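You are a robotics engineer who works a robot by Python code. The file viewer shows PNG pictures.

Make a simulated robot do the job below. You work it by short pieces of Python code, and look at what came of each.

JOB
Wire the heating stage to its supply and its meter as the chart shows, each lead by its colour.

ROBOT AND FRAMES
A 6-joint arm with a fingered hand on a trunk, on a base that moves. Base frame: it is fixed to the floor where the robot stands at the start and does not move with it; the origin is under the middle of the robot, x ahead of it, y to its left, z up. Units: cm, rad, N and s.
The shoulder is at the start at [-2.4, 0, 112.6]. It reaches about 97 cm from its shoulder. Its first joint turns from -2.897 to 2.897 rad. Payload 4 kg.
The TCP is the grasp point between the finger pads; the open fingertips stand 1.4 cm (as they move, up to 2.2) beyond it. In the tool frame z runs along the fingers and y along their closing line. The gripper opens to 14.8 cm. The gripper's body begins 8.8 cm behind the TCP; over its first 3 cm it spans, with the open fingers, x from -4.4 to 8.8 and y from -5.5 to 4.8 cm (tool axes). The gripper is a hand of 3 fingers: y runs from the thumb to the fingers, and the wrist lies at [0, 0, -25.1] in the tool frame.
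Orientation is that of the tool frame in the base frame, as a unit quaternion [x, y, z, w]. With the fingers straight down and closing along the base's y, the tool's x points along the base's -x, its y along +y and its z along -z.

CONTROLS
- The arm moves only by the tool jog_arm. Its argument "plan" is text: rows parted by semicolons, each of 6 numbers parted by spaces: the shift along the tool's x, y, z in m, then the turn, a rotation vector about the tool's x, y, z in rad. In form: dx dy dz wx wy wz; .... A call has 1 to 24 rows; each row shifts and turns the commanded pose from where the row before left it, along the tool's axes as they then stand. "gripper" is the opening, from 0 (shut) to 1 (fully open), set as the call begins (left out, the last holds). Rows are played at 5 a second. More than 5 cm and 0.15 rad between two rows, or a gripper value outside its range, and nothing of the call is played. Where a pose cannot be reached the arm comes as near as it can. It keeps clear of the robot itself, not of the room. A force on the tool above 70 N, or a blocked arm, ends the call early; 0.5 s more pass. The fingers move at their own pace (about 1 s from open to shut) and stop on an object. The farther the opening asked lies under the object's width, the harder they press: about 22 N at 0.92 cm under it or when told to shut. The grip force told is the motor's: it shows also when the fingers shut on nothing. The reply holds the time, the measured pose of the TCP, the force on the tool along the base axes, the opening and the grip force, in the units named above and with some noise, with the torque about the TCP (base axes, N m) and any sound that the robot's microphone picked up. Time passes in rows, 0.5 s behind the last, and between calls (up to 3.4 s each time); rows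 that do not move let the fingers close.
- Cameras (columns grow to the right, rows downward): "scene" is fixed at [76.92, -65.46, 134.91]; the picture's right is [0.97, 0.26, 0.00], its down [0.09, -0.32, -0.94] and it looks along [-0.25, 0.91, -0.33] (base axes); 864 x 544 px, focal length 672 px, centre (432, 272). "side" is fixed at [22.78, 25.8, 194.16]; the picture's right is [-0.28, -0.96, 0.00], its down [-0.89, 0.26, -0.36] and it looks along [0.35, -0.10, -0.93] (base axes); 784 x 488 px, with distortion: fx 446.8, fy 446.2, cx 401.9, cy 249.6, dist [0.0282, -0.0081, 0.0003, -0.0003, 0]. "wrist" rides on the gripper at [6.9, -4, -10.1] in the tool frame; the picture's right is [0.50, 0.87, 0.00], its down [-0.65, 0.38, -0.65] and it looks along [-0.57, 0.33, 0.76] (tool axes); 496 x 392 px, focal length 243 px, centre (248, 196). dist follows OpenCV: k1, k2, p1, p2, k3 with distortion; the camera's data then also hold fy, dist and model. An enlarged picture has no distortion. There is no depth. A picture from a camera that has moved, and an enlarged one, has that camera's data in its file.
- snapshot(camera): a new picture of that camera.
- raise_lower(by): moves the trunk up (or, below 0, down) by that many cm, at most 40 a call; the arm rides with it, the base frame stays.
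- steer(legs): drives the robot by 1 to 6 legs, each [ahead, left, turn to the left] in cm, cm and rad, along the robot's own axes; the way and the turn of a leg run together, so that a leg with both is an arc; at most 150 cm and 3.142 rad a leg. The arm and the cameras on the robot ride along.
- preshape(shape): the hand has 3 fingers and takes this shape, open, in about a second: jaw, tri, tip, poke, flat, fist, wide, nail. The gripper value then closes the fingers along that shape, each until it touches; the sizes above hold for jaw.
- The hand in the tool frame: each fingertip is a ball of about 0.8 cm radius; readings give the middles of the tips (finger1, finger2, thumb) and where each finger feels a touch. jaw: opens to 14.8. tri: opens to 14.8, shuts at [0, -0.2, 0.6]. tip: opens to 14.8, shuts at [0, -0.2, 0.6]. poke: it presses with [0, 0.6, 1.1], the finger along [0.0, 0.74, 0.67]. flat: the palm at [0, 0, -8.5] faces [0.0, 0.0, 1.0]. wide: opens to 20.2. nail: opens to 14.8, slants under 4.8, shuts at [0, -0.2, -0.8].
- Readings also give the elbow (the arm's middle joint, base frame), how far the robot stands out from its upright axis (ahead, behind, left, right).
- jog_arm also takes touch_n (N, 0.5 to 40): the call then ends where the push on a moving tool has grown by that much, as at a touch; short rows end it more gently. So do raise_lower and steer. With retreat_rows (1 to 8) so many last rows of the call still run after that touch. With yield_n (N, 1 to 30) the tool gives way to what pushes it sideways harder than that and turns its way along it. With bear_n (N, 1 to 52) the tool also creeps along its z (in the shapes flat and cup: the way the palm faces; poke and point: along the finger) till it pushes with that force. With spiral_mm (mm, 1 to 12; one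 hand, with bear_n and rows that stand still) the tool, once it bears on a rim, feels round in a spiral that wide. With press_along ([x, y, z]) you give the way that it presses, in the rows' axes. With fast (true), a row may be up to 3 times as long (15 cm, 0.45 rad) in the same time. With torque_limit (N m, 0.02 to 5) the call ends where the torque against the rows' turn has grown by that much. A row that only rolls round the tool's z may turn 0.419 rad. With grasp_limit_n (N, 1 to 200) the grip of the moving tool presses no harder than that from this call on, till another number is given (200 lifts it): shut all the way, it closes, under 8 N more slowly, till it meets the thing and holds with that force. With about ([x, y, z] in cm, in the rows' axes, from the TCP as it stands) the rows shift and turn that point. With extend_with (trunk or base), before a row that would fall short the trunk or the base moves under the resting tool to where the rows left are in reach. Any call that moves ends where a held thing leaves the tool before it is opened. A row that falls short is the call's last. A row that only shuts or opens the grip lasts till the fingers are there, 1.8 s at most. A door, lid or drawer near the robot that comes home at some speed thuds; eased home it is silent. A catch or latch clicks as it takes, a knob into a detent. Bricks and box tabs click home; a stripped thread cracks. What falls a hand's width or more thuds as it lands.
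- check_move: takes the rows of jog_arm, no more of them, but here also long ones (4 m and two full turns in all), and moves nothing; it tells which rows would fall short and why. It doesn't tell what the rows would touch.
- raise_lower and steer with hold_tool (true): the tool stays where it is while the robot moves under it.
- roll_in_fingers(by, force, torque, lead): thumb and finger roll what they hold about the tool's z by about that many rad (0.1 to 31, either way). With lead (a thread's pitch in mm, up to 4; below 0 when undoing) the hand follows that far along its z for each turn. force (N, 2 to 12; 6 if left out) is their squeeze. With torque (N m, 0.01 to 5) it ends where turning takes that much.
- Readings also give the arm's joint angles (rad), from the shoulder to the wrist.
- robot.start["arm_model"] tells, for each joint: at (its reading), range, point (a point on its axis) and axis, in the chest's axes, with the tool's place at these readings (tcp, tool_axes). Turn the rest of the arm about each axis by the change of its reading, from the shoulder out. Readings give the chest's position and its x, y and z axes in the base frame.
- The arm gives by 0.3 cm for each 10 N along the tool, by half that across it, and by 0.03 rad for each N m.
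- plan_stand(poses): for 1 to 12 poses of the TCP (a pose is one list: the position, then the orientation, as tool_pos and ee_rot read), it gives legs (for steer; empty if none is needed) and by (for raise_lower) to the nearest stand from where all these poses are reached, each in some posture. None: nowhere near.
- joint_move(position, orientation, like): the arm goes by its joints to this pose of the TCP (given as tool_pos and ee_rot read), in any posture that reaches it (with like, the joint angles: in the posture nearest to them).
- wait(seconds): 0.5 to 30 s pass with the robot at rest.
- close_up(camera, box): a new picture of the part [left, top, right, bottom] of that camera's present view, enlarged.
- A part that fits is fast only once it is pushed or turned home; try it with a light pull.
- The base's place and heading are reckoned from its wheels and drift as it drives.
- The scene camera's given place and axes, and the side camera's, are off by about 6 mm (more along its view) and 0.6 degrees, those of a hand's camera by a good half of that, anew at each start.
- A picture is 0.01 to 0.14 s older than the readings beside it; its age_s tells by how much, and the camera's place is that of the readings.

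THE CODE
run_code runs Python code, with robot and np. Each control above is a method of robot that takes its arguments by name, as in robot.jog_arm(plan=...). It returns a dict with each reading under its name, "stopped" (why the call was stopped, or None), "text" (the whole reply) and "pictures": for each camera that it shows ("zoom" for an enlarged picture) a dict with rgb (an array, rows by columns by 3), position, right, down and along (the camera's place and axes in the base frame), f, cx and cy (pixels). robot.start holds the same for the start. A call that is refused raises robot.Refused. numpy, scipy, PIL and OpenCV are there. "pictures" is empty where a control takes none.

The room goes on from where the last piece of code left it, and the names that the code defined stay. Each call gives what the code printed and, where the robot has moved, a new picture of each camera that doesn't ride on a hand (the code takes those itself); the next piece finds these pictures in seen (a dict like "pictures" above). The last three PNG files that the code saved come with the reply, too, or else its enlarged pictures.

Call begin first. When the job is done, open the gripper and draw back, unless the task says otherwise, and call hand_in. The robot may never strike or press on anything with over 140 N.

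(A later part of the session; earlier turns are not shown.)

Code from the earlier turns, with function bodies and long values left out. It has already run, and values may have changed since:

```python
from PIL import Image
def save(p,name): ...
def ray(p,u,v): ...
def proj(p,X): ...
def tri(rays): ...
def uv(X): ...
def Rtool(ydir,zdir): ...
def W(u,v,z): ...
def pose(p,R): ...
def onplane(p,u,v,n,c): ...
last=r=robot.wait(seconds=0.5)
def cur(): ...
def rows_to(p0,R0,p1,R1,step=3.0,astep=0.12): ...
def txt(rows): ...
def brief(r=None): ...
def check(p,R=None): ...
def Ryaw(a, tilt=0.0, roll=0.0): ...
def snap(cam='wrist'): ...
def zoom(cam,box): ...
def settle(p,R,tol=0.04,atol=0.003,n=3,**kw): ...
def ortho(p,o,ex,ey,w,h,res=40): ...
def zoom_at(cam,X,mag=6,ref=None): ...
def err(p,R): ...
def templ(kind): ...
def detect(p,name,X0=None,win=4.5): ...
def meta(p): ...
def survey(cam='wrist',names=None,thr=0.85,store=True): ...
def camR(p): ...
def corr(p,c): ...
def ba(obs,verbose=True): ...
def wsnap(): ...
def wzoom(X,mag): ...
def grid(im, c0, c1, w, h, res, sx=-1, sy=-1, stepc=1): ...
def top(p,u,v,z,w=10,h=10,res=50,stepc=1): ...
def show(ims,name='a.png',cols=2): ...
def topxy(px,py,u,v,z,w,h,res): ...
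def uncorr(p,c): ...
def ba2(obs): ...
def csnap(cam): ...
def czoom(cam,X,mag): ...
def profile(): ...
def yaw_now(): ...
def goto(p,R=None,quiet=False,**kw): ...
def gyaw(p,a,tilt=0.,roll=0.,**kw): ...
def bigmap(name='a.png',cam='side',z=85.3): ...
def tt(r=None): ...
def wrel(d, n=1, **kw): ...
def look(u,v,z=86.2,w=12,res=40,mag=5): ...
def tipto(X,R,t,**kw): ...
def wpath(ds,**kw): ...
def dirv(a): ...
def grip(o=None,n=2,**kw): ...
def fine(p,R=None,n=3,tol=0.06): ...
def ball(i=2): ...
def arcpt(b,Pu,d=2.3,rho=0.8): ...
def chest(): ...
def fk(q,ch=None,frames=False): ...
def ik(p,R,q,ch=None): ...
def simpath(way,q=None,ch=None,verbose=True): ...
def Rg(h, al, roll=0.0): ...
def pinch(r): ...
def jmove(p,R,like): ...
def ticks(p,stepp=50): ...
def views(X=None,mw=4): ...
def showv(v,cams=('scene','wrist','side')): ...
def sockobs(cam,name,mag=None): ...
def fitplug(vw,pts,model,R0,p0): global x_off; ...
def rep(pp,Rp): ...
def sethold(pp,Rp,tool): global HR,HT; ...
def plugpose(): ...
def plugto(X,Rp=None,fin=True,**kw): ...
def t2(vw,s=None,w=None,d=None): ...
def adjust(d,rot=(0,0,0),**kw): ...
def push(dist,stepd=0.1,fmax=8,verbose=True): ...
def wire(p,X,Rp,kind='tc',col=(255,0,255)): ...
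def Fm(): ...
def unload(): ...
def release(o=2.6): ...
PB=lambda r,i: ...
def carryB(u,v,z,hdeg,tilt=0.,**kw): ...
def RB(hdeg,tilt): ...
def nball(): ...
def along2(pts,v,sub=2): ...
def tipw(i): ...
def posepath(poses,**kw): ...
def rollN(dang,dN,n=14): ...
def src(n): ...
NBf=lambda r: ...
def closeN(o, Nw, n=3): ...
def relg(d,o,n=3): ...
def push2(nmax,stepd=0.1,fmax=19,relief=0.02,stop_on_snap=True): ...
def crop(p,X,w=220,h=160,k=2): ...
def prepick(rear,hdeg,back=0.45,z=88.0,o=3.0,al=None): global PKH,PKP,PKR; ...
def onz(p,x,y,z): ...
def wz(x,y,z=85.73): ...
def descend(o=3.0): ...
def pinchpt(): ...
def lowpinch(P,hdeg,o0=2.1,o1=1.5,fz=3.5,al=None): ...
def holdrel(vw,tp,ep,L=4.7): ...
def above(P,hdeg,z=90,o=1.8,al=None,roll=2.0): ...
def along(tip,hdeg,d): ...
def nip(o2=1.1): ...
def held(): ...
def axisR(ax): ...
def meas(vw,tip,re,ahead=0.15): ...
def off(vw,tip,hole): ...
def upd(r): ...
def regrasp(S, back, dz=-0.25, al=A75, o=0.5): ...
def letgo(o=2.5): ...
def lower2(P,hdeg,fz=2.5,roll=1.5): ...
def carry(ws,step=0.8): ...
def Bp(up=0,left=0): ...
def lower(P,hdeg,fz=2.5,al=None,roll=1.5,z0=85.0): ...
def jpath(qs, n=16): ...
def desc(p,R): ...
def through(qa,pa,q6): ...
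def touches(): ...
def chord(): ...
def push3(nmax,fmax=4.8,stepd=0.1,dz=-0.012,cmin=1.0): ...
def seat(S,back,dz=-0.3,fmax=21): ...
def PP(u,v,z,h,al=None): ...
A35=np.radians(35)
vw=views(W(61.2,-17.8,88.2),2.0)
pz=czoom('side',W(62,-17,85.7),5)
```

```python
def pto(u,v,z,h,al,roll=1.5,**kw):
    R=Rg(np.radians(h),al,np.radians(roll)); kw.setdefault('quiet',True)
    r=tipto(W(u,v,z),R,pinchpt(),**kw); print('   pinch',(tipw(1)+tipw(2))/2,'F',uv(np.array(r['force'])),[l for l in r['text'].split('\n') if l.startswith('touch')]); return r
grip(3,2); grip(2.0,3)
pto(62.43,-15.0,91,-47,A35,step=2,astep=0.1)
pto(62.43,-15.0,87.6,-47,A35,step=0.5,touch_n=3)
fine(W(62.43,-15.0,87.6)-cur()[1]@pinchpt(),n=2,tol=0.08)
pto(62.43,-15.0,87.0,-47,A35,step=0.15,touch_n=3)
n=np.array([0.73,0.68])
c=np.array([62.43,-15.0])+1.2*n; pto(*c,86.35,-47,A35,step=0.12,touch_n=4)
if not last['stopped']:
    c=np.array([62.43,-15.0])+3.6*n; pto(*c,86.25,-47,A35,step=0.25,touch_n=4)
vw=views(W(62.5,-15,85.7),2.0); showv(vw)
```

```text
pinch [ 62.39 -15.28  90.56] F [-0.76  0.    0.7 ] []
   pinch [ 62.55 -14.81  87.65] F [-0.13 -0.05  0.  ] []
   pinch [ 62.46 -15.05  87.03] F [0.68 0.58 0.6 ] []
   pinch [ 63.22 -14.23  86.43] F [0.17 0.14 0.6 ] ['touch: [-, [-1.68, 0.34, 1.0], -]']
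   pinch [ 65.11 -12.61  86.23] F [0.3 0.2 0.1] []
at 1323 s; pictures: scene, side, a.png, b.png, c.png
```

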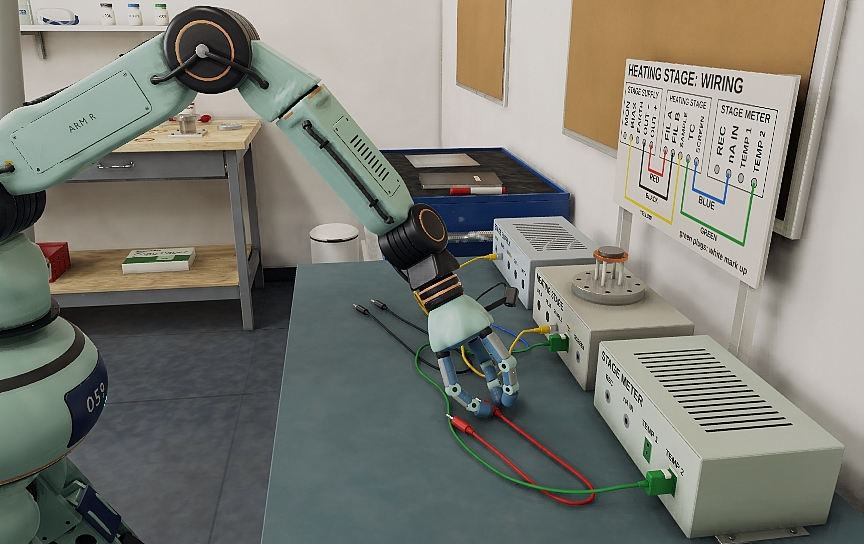

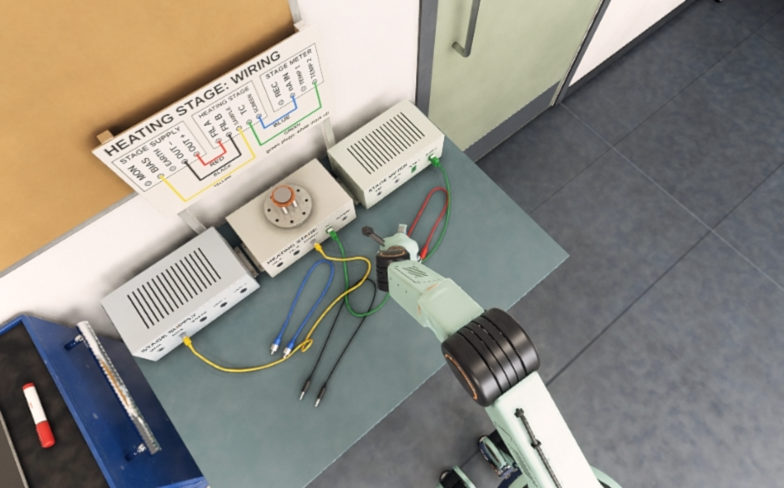

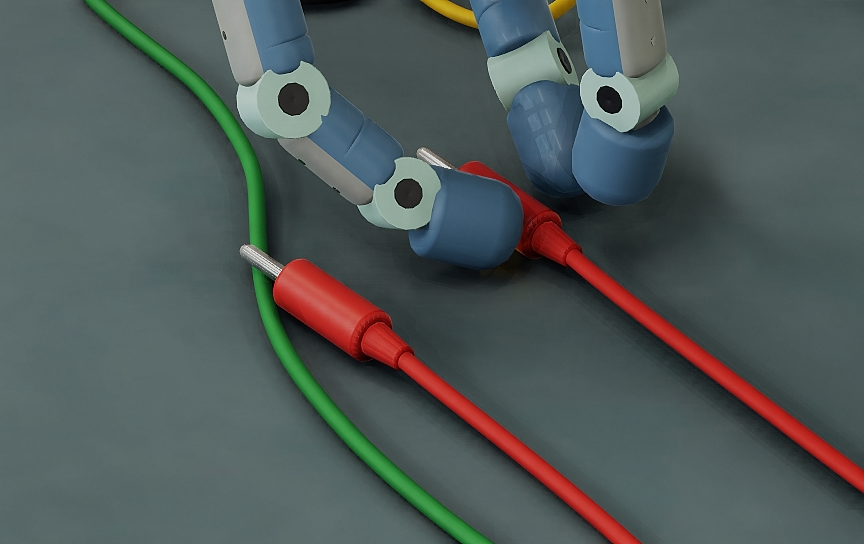

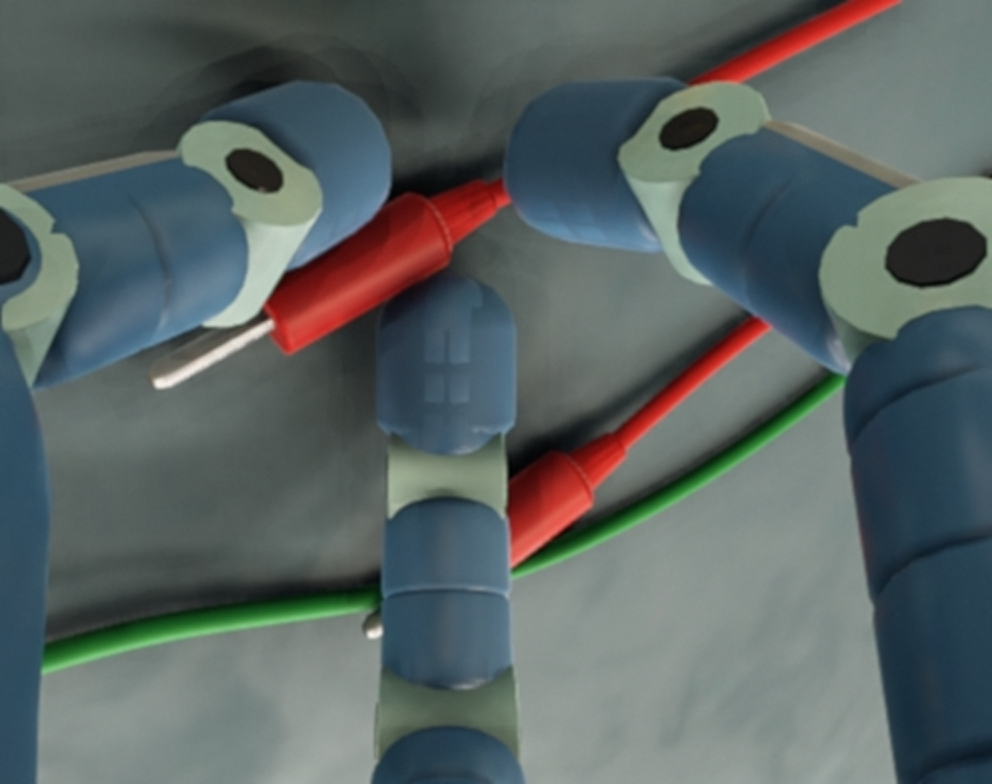

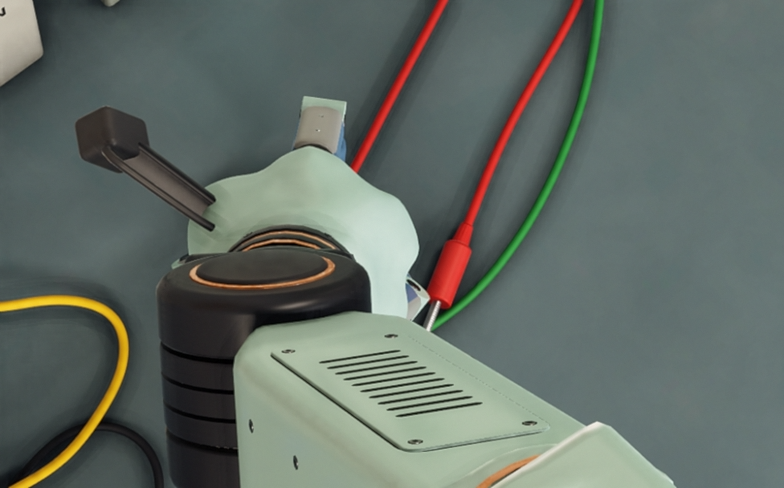

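```python
c=np.array([65.1,-12.6])+1.5*np.array([0.87,0.5]); pto(*c,86.25,-52,A35,step=0.25,touch_n=4)
c=c-0.15*np.array([0.87,0.5]); pto(*c,86.3,-52,A35,step=0.25,touch_n=4)
pto(*c,89.5,-52,A35,step=0.8)
A45=np.radians(45)
pto(60.0,-16.15,89.0,-60,A45,step=1.2,astep=0.08)
pto(60.0,-16.15,87.6,-60,A45,step=0.4,touch_n=3)
fine(W(60.0,-16.15,87.6)-cur()[1]@pinchpt(),n=2,tol=0.08)
pto(60.0,-16.15,86.55,-60,A45,step=0.15,touch_n=3)
n=np.array([0.87,0.5])
c=np.array([60.0,-16.15])+1.9*n; pto(*c,86.3,-60,A45,step=0.15,touch_n=4)
vw=views(W(*c,85.7),2.5); showv(vw)
```

```text
pinch [ 66.35 -11.62  86.4 ] F [ 0.64 -1.04 -0.4 ] ['touch: [-, [-1.31, 0.36, 1.11], -]']
   pinch [ 66.29 -12.05  86.29] F [ 0.08 -0.58  0.  ] []
   pinch [ 66.31 -11.95  89.54] F [-1.06 -0.2  -0.2 ] []
   pinch [ 59.92 -16.32  89.08] F [0.  0.  0.1] []
   pinch [ 60.06 -16.07  87.53] F [ 0.22  0.01 -0.1 ] []
   pinch [ 59.91 -16.19  86.25] F [ 0.41 -0.07 -0.1 ] []
   pinch [ 61.52 -15.41  86.27] F [-0.1   0.26 -0.3 ] []
at 1337 s; pictures: scene, side, a.png, b.png, c.png
```

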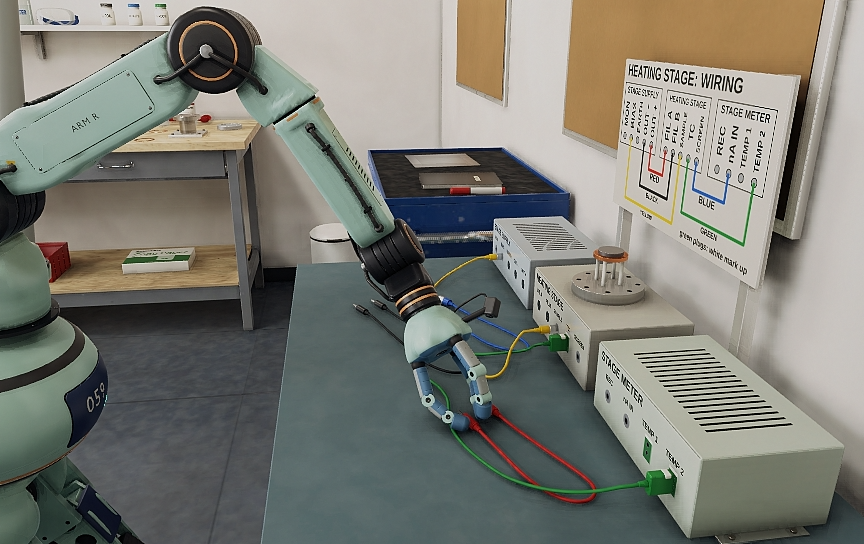

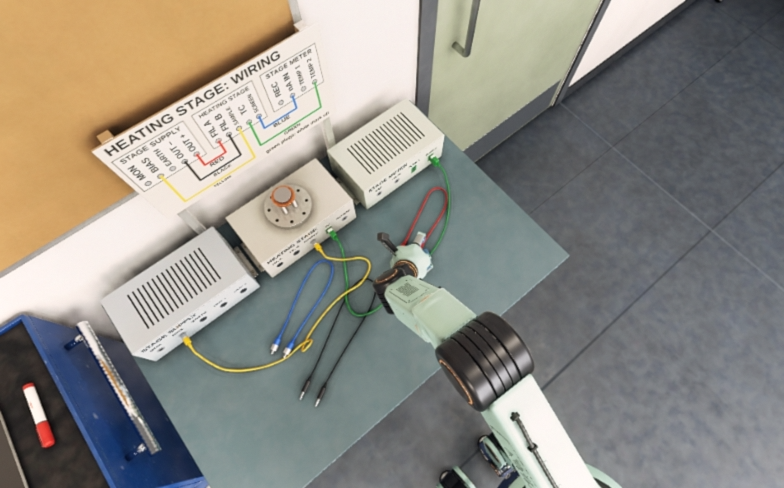

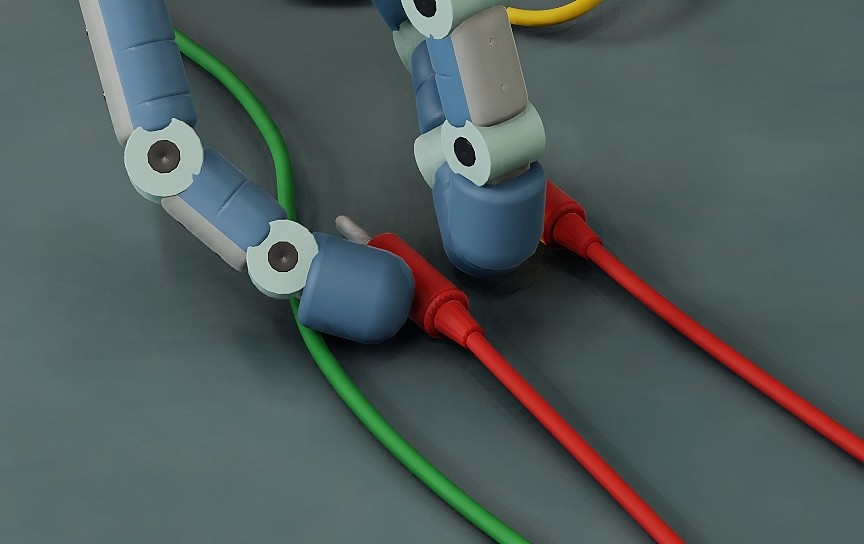

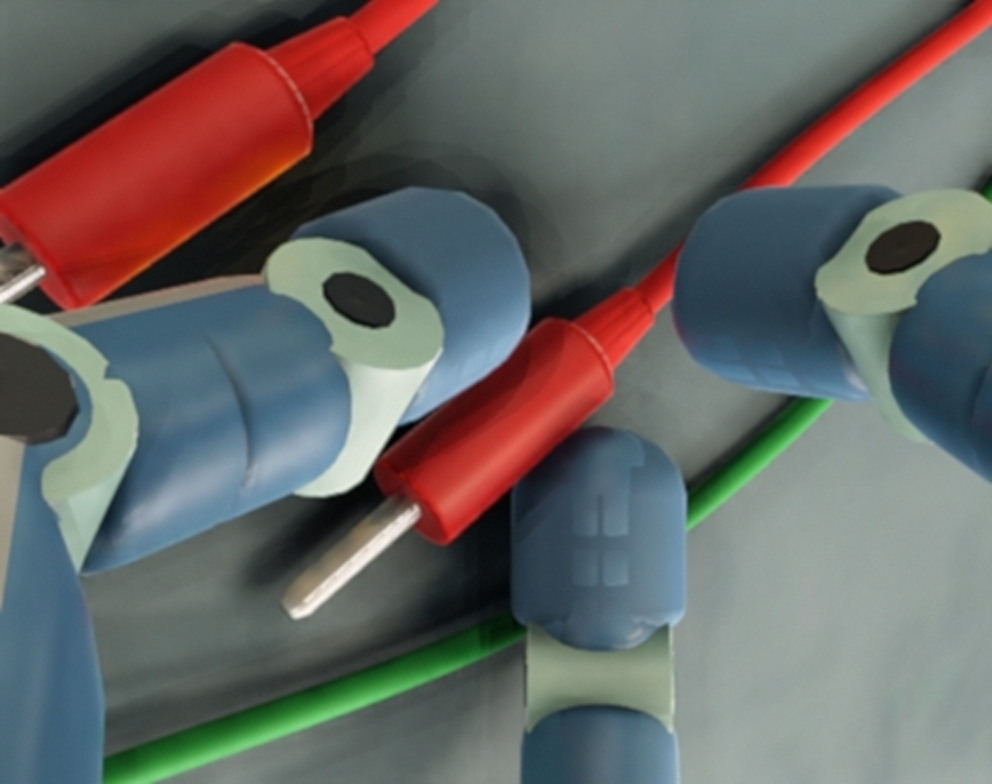

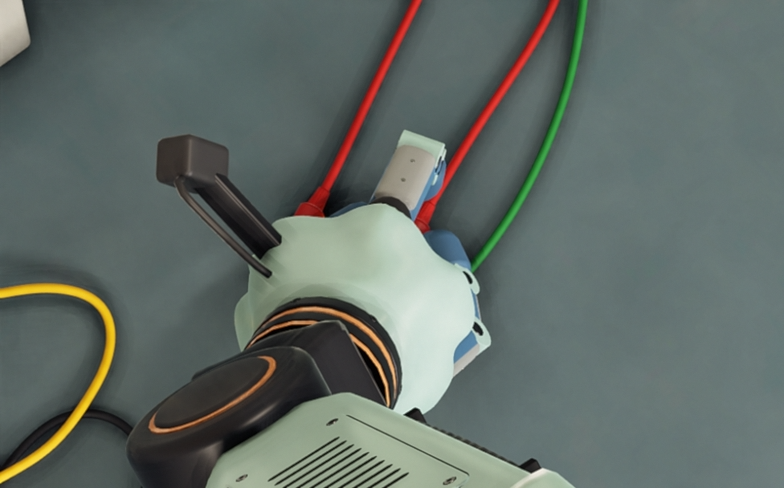

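```python
t=wz(293,610,85.68); r_=wz(645,305,85.62); print(t,r_)
hd=np.degrees(np.arctan2(*(t-r_)[[1,0]])); print(hd, np.linalg.norm(t-r_))
P=along(t,hd,2.85); print(P)
lower2(P,hd-180)
nip(); print(held(),chord())
vw=views(W(*P,86.2),2.5); showv(vw)
```

```text
[ 60.07 -12.39  85.68] [ 62.11 -17.53  85.62]
111.58662658121499 5.527365215626342
[ 61.12 -15.04]
uvz [ 61.04 -15.01  87.01] F [-0.12 -0.41  2.62] | wrist_torque: [-0.02, 0.05, 0.01] | opening: 1.98 | finger_force: 0.1 | fingertips: [[1.52, 0.92, 0.66], [-1.5, 0.87, 0.52], [0.02, -1.8, 0.61]]
down [array([ 61.57, -16.48,  88.08]), array([ 59.64, -15.49,  85.97]), array([ 62.52, -14.41,  85.97])]
uvz [ 61.02 -14.96  86.91] F [0.55 0.52 1.1 ] | wrist_torque: [-0.01, 0.01, 0.0] | opening: 1.43 | finger_force: 2.7 | fingertips: [[0.95, 0.49, 0.41], [-1.01, 0.67, 0.39], [-0.02, -1.3, 0.5]] | touch: [-, [-0.9, 0.15, 0.59], [-0.48, -0.91, 0.64]]
    [array([ 61.41, -15.83,  87.55]), array([ 60.03, -15.36,  86.22]), array([ 62.09, -14.56,  86.1 ])]
   !!! stopped in row 4: the held thing left the tool; the commanded pose is now the measured one
uvz [ 61.06 -14.95  87.5 ] F [0.04 0.08 0.1 ] | wrist_torque: [0.01, -0.01, 0.0] | opening: 1.02 | finger_force: 0.0 | fingertips: [[1.09, 0.63, 0.64], [-1.26, 0.63, 0.63], [0.02, -1.3, 0.64]] | touch: [-, -, [-0.55, -1.15, 0.82]]
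False 0.0
at 1349 s; pictures: scene, side, a.png, b.png, c.png
```

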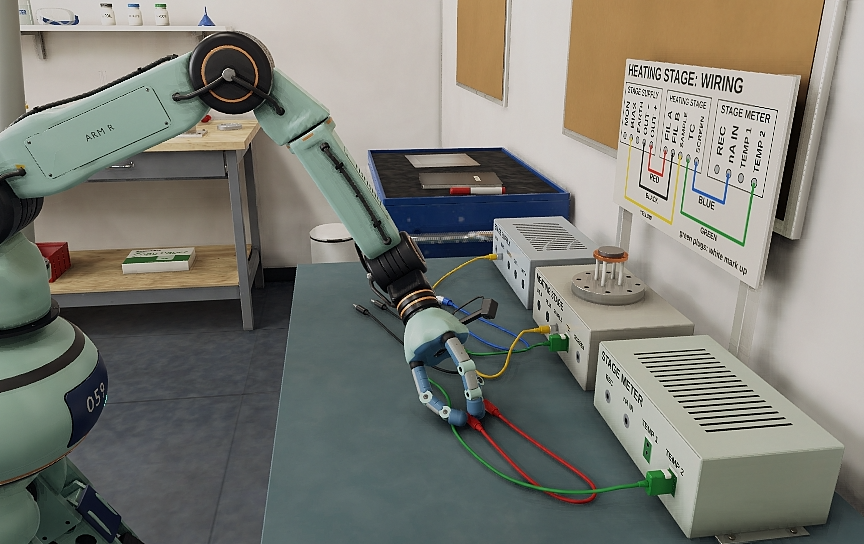

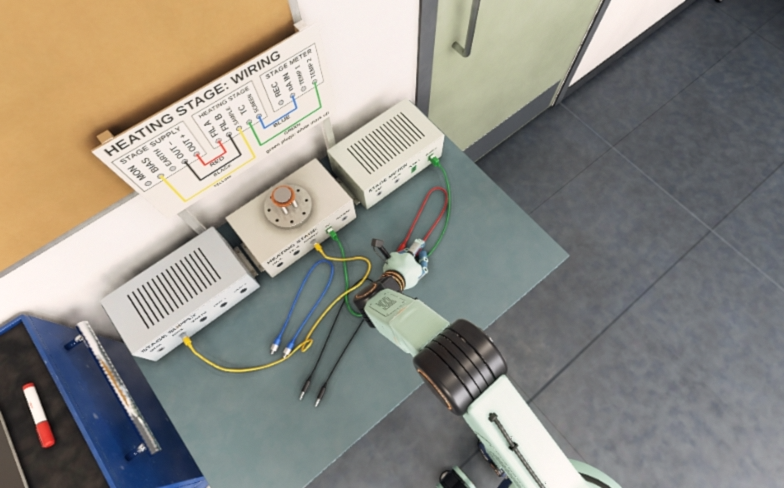

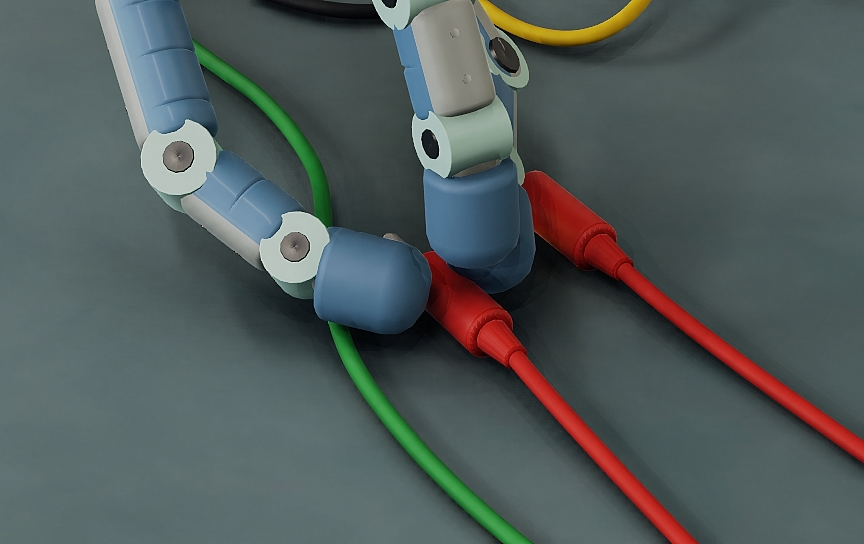

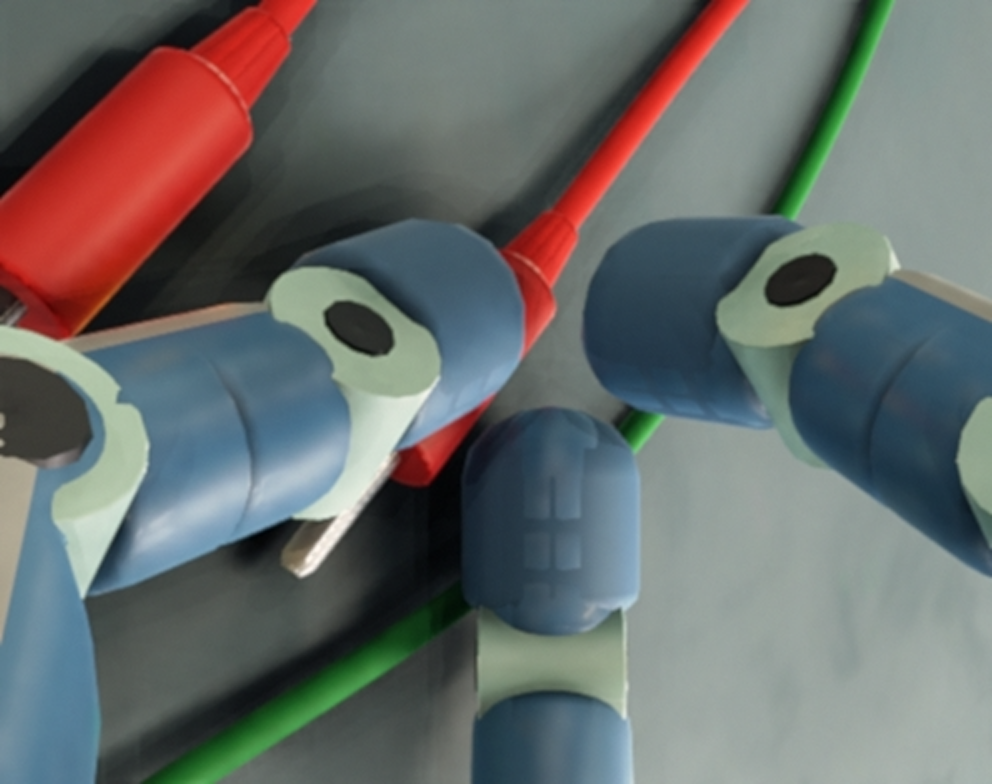

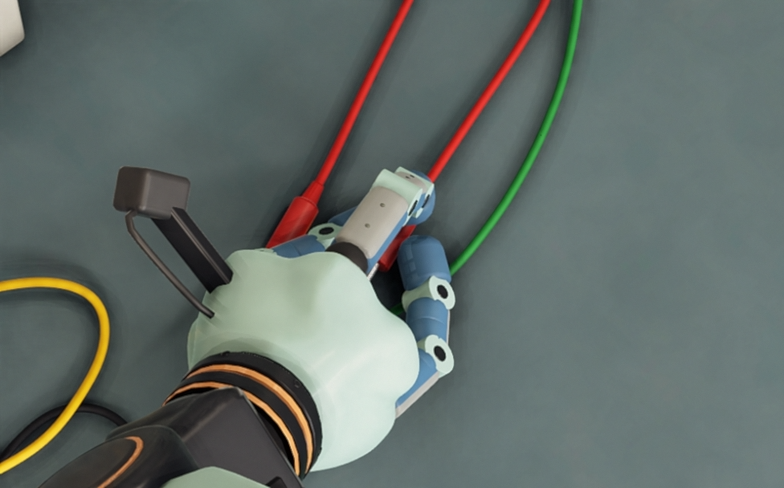

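```python
grip(2.0,3); wrel((0,0,2.8),5)
tR=onz(vw['scene'],627,272,85.6); print('R relief end',tR, 'L tip',wz(297,565,85.68),'L re',wz(563,222,85.62))
pto(65.9,-11.7,89,-66,A35,step=1.2,astep=0.08)
vw=views(W(66,-12,85.7),2.0); showv(vw)
```

```text
R relief end [ 65.61 -14.73  85.6 ] L tip [ 60.46 -12.21  85.68] L re [ 62.34 -17.38  85.62]
   pinch [ 65.78 -11.61  89.21] F [-0.66 -0.26  0.1 ] []
at 1353 s; pictures: scene, side, a.png, b.png, c.png
```

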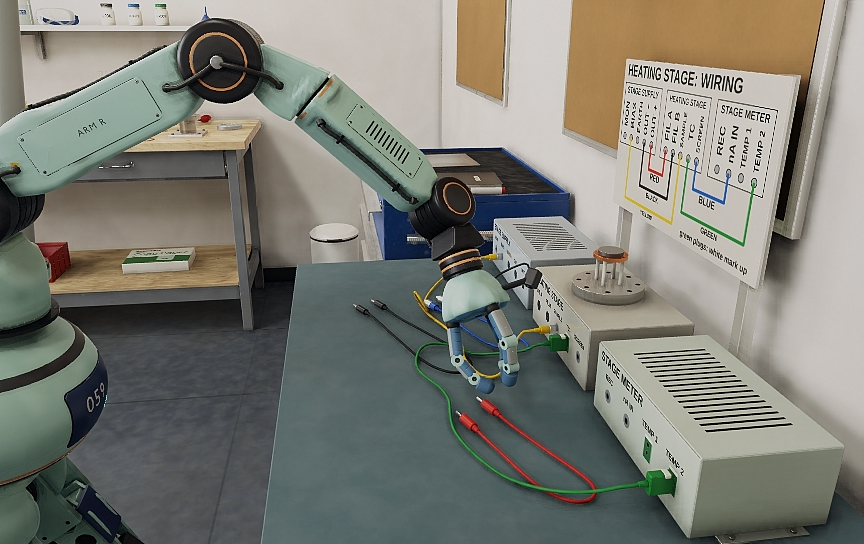

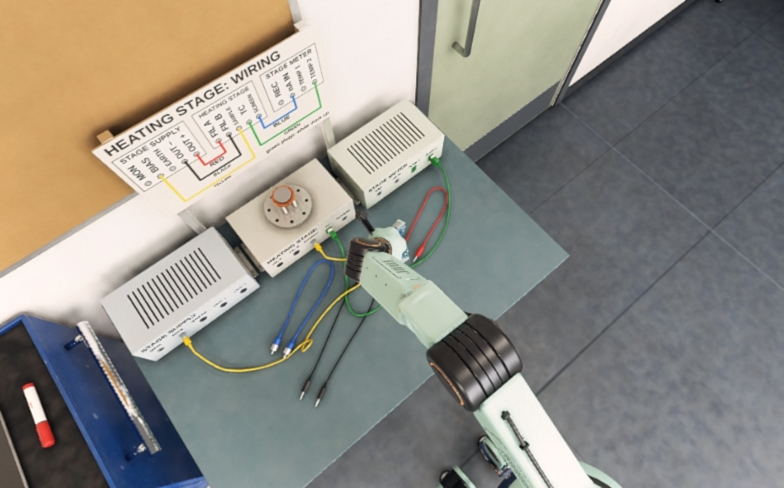

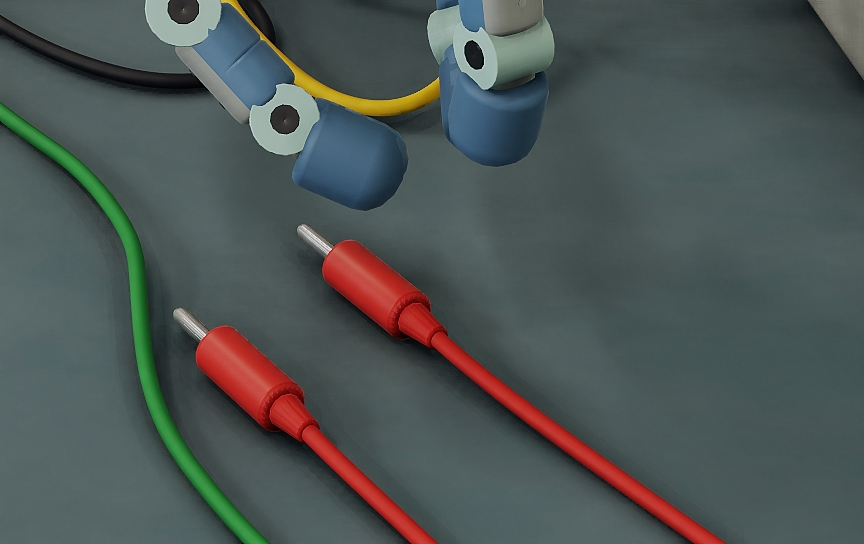

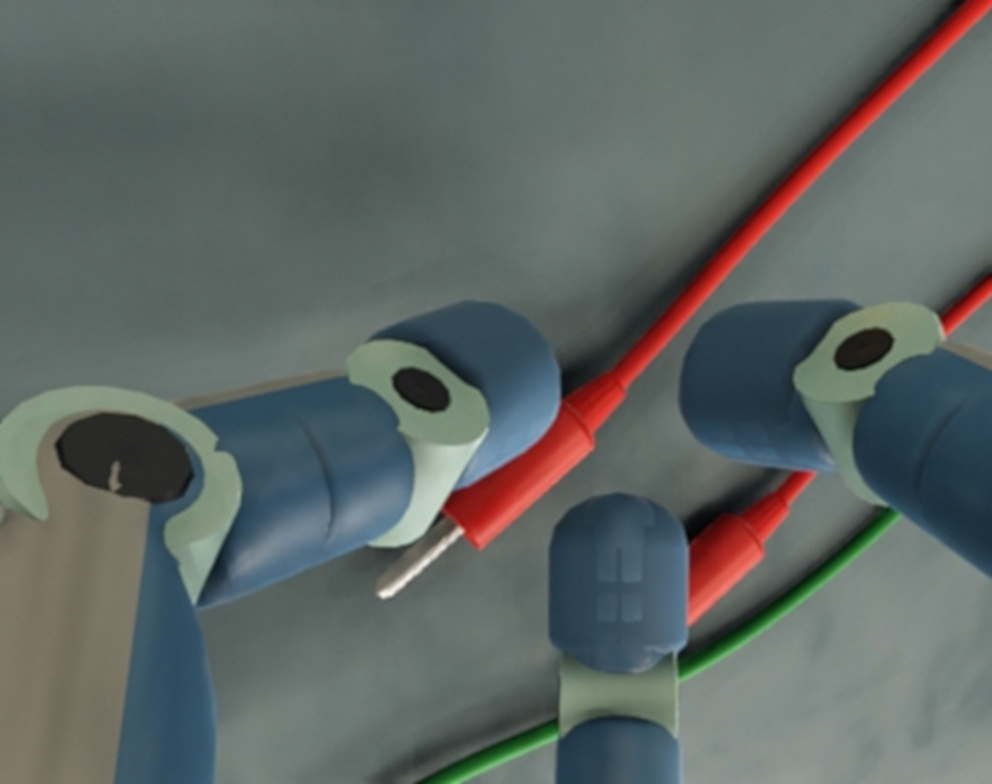

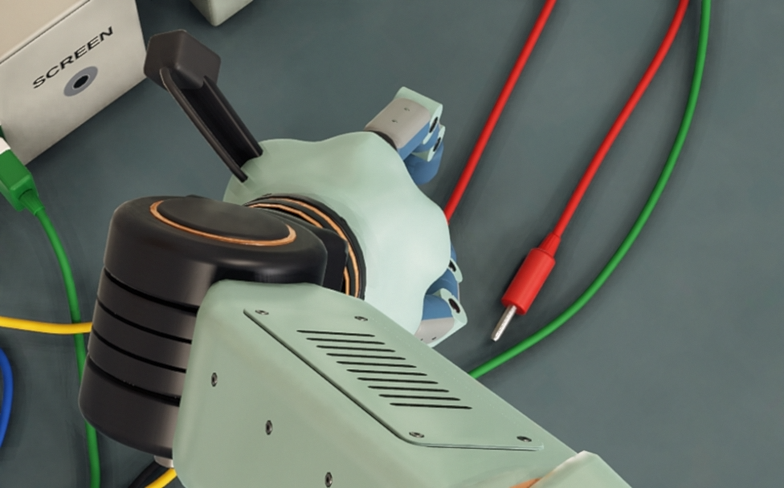

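```python
t=wz(385,590,85.68); r_=wz(620,383,85.62); print(t,r_,onz(vw['scene'],302,229,85.68),onz(vw['scene'],440,340,85.62))
def slide(c0,c1,h,al,z0=86.4,z1=86.25):
    pto(*c0,88.6,h,al,step=1.2,astep=0.08)
    pto(*c0,87.6,h,al,step=0.4,touch_n=3)
    fine(W(*c0,87.6)-cur()[1]@pinchpt(),n=2,tol=0.08)
    pto(*c0,z0,h,al,step=0.15,touch_n=3)
    if last['stopped']: return
    pto(*c1,z1,h,al,step=0.25,touch_n=4)
c0=(t*0.4+r_*0.6)[:2]; n=np.array([0.92,0.39])
slide(c0,c0+5.2*n,-67,A35)
wrel((0,0,2.6),4)
tL=onz(vw['scene'],178,314,85.68); rL=onz(vw['scene'],311,433,85.62); print(tL,rL)
c0=(tL*0.45+rL*0.55)[:2]
slide(c0,c0+2.8*n,-68,A45)
vw=views(W(*(c0+2.8*n),85.7),2.0); showv(vw)
```

```text
[63.35 -9.24 85.68] [ 65.41 -14.34  85.62] [63.45 -9.55 85.68] [ 65.59 -14.72  85.62]
   pinch [ 64.72 -12.27  88.44] F [-0.12 -0.28 -0.2 ] []
   pinch [ 64.48 -12.32  87.67] F [ 0.41 -0.07 -0.9 ] []
   pinch [ 64.58 -12.06  86.49] F [0.42 0.47 0.1 ] []
   pinch [ 69.34 -10.41  86.34] F [-0.09 -0.72  0.5 ] []
[ 59.88 -12.83  85.68] [ 61.94 -17.96  85.62]
   pinch [ 61.04 -15.74  88.61] F [-0.45 -0.03 -0.6 ] []
   pinch [ 60.99 -15.65  87.64] F [0.83 0.41 0.6 ] []
   pinch [ 60.96 -15.72  86.31] F [ 0.53  0.21 -0.2 ] []
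   pinch [ 63.69 -14.65  86.32] F [-0.5   0.11  0.8 ] ['touch: [-, [-1.46, 0.35, 0.95], -]']
at 1372 s; pictures: scene, side, a.png, b.png, c.png
```

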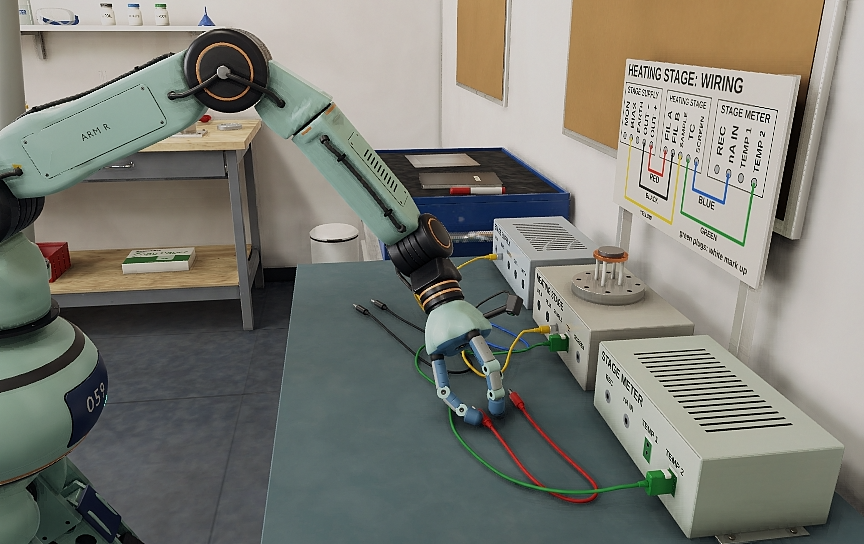

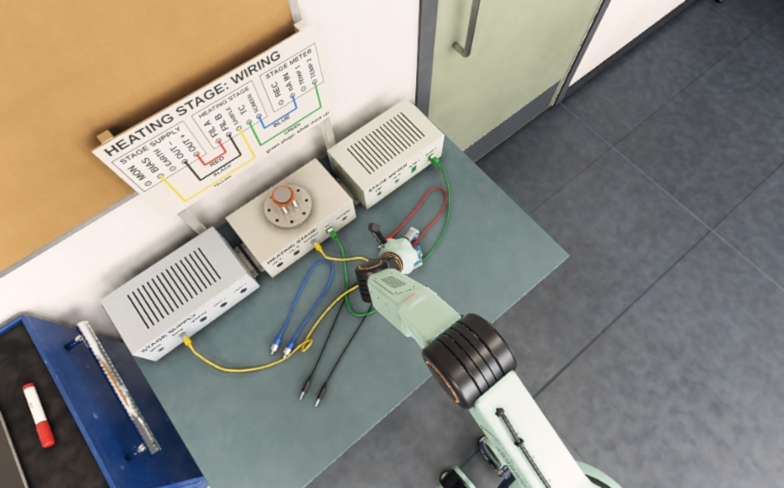

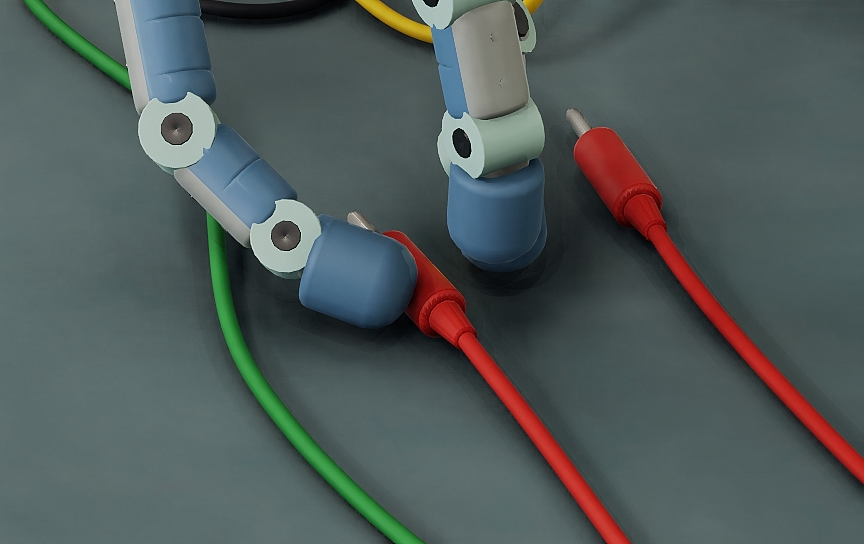

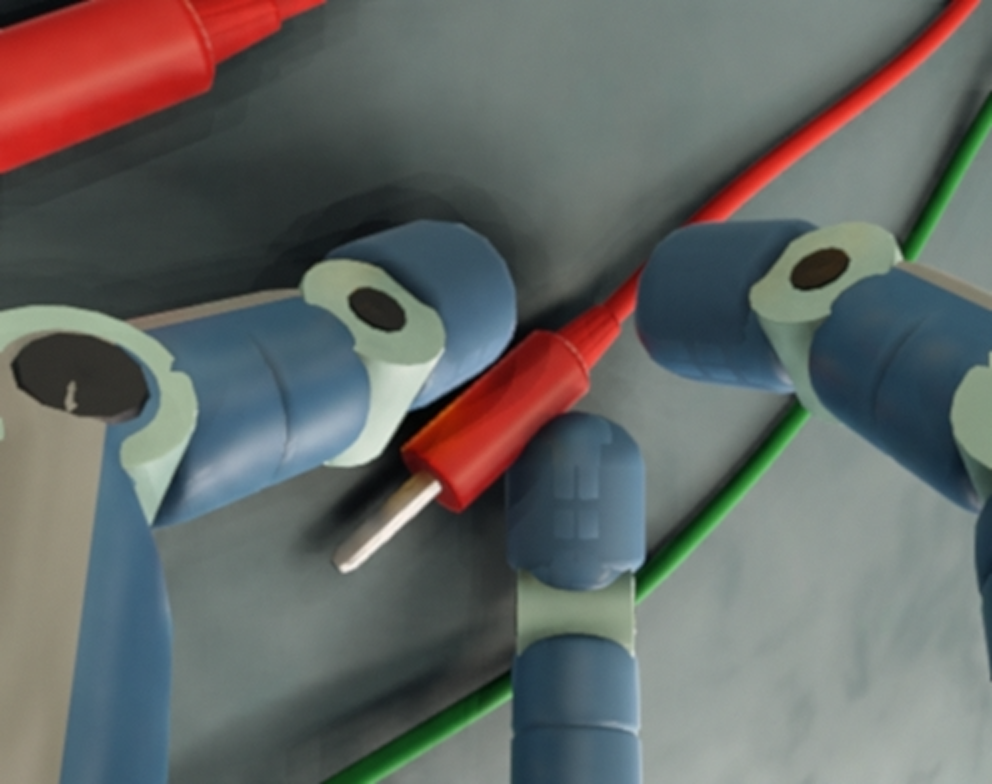

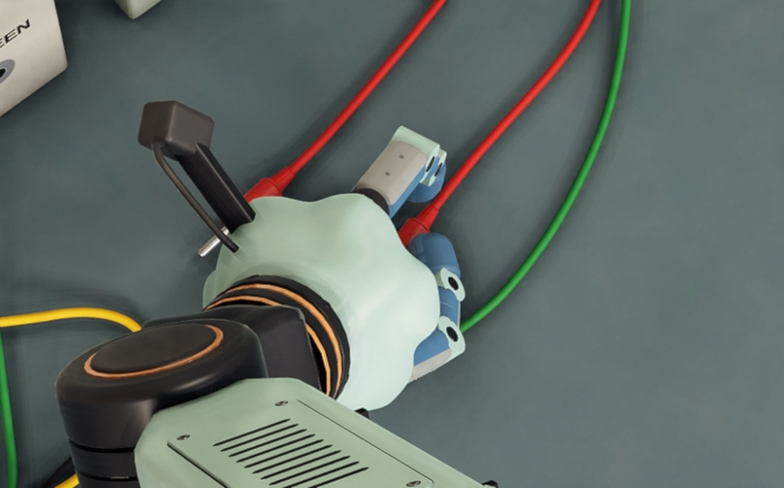

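```python
t=wz(342,563,85.68); r_=wz(612,312,85.62); print(t,r_)
hd=np.degrees(np.arctan2(*(t-r_)[[1,0]])); print(hd, np.linalg.norm(t-r_))
P=along(t,hd,2.95); print(P)
lower2(P,hd-180)
relg((0,0,-0.1),1.7,2)
relg((0,0,-0.08),1.42,2); print(chord())
```

```text
[ 62.37 -11.6   85.68] [ 63.87 -16.96  85.62]
105.61106340821323 5.561316194305855
[ 63.17 -14.44]
uvz [ 63.21 -14.46  86.86] F [0.75 0.57 2.56] | wrist_torque: [0.0, -0.02, 0.02] | opening: 1.83 | finger_force: 0.1 | fingertips: [[1.58, 0.89, 0.58], [-1.46, 0.88, 0.58], [-0.04, -1.7, 0.55]] | touch: [-, [-2.19, 0.77, 1.14], [-0.46, -1.84, 1.49]]
down [array([ 63.61, -15.92,  88.01]), array([ 61.8 , -14.86,  85.81]), array([ 64.62, -14.  ,  85.86])]
uvz [ 63.16 -14.4   86.81] F [ 0.05 -0.13  4.  ] | wrist_torque: [-0.04, -0.03, -0.01] | opening: 1.68 | finger_force: 0.0 | fingertips: [[1.41, 0.76, 0.58], [-1.35, 0.81, 0.52], [0.03, -1.59, 0.52]] | touch: [-, [-1.99, 0.76, 1.13], [-0.41, -1.74, 1.52]]
    [array([ 63.55, -15.74,  87.79]), array([ 61.85, -14.76,  85.85]), array([ 64.51, -14.  ,  85.92])]
uvz [ 63.15 -14.34  86.69] F [-0.62  0.59  1.1 ] | wrist_torque: [0.02, 0.01, 0.04] | opening: 1.25 | finger_force: 0.9 | fingertips: [[0.99, 0.53, 0.53], [-1.14, 0.79, 0.63], [-0.03, -1.34, 0.55]] | touch: [-, [-0.86, 0.18, 0.69], [-0.37, -1.01, 0.91]]
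    [array([ 63.46, -15.37,  87.3 ]), array([ 62.01, -14.84,  85.81]), array([ 64.29, -14.07,  85.84])]
1.3056033088193366
at 1382 s; pictures: scene, side
```

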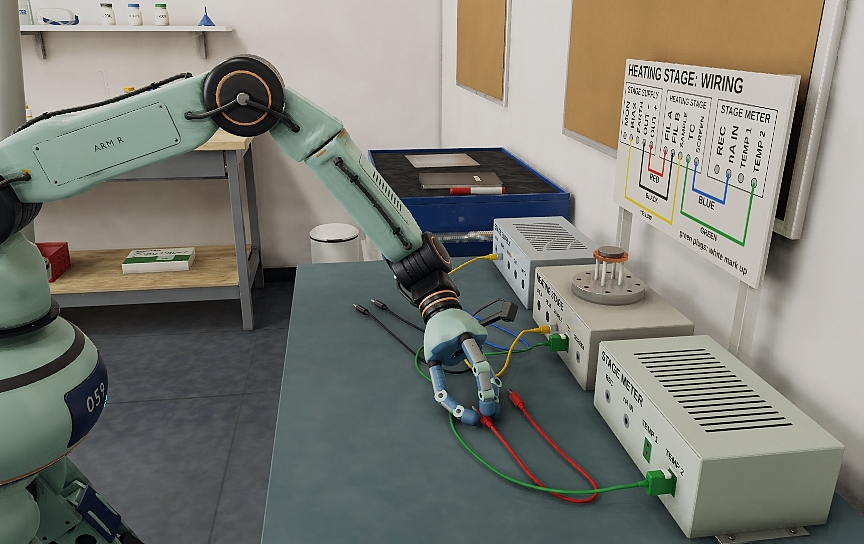

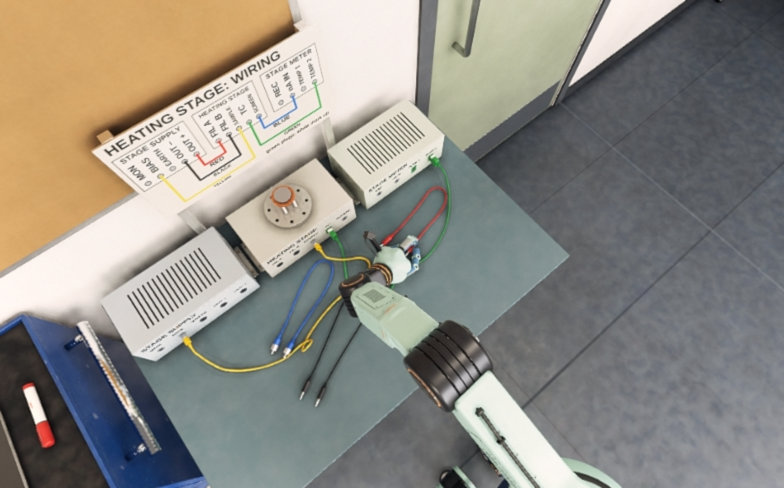

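```python
relg((0,0,-0.02),1.28,2); print(chord())
wrel((0,0,0.5),4); tt(); print(chord())
grip(1.0,3); tt(); print(chord(),held())
wrel((0,0,1.5),5); tt(); print(chord(),held())
vw=views(None,2.5); showv(vw)
```

```text
uvz [ 63.13 -14.37  86.73] F [-1.06  0.57  2.4 ] | wrist_torque: [-0.04, -0.01, 0.04] | opening: 1.35 | finger_force: 0.0 | fingertips: [[1.23, 0.68, 0.63], [-1.18, 0.78, 0.57], [0.04, -1.33, 0.41]] | touch: [-, [-1.51, 0.5, 0.89], [-0.5, -1.26, 1.18]]
    [array([ 63.49, -15.64,  87.52]), array([ 61.96, -14.8 ,  85.85]), array([ 64.27, -14.02,  86.01])]
2.0498292611825017
uvz [ 63.2  -14.3   87.25] F [ 0.43  0.25 -0.8 ] | wrist_torque: [0.02, -0.03, -0.03] | opening: 1.27 | finger_force: 0.0 | fingertips: [[1.23, 0.68, 0.63], [-1.32, 0.66, 0.64], [0.03, -1.47, 0.56]] | touch: [-, [-1.01, -0.01, 0.68], [-0.48, -0.93, 0.64]]
1.0624970588194587
uvz [ 63.21 -14.31  87.24] F [-0.27  0.02  0.17] | wrist_torque: [0.0, -0.02, -0.03] | opening: 1.22 | finger_force: 2.9 | fingertips: [[0.77, 0.56, 0.37], [-1.06, 0.77, 0.59], [-0.08, -1.42, 0.56]] | touch: [-, [-0.86, 0.07, 0.72], [-0.4, -0.94, 0.58]]
1.1186152153444007 True
uvz [ 62.96 -14.43  88.7 ] F [0.   0.76 0.6 ] | wrist_torque: [0.0, 0.01, -0.03] | opening: 1.08 | finger_force: 2.2 | fingertips: [[0.68, 0.58, 0.36], [-1.14, 0.71, 0.65], [0.04, -1.3, 0.54]] | touch: [-, [-1.02, 0.08, 0.7], [-0.39, -0.86, 0.63]]
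1.1337548235840056 True
at 1387 s; pictures: scene, side, a.png, b.png, c.png
```

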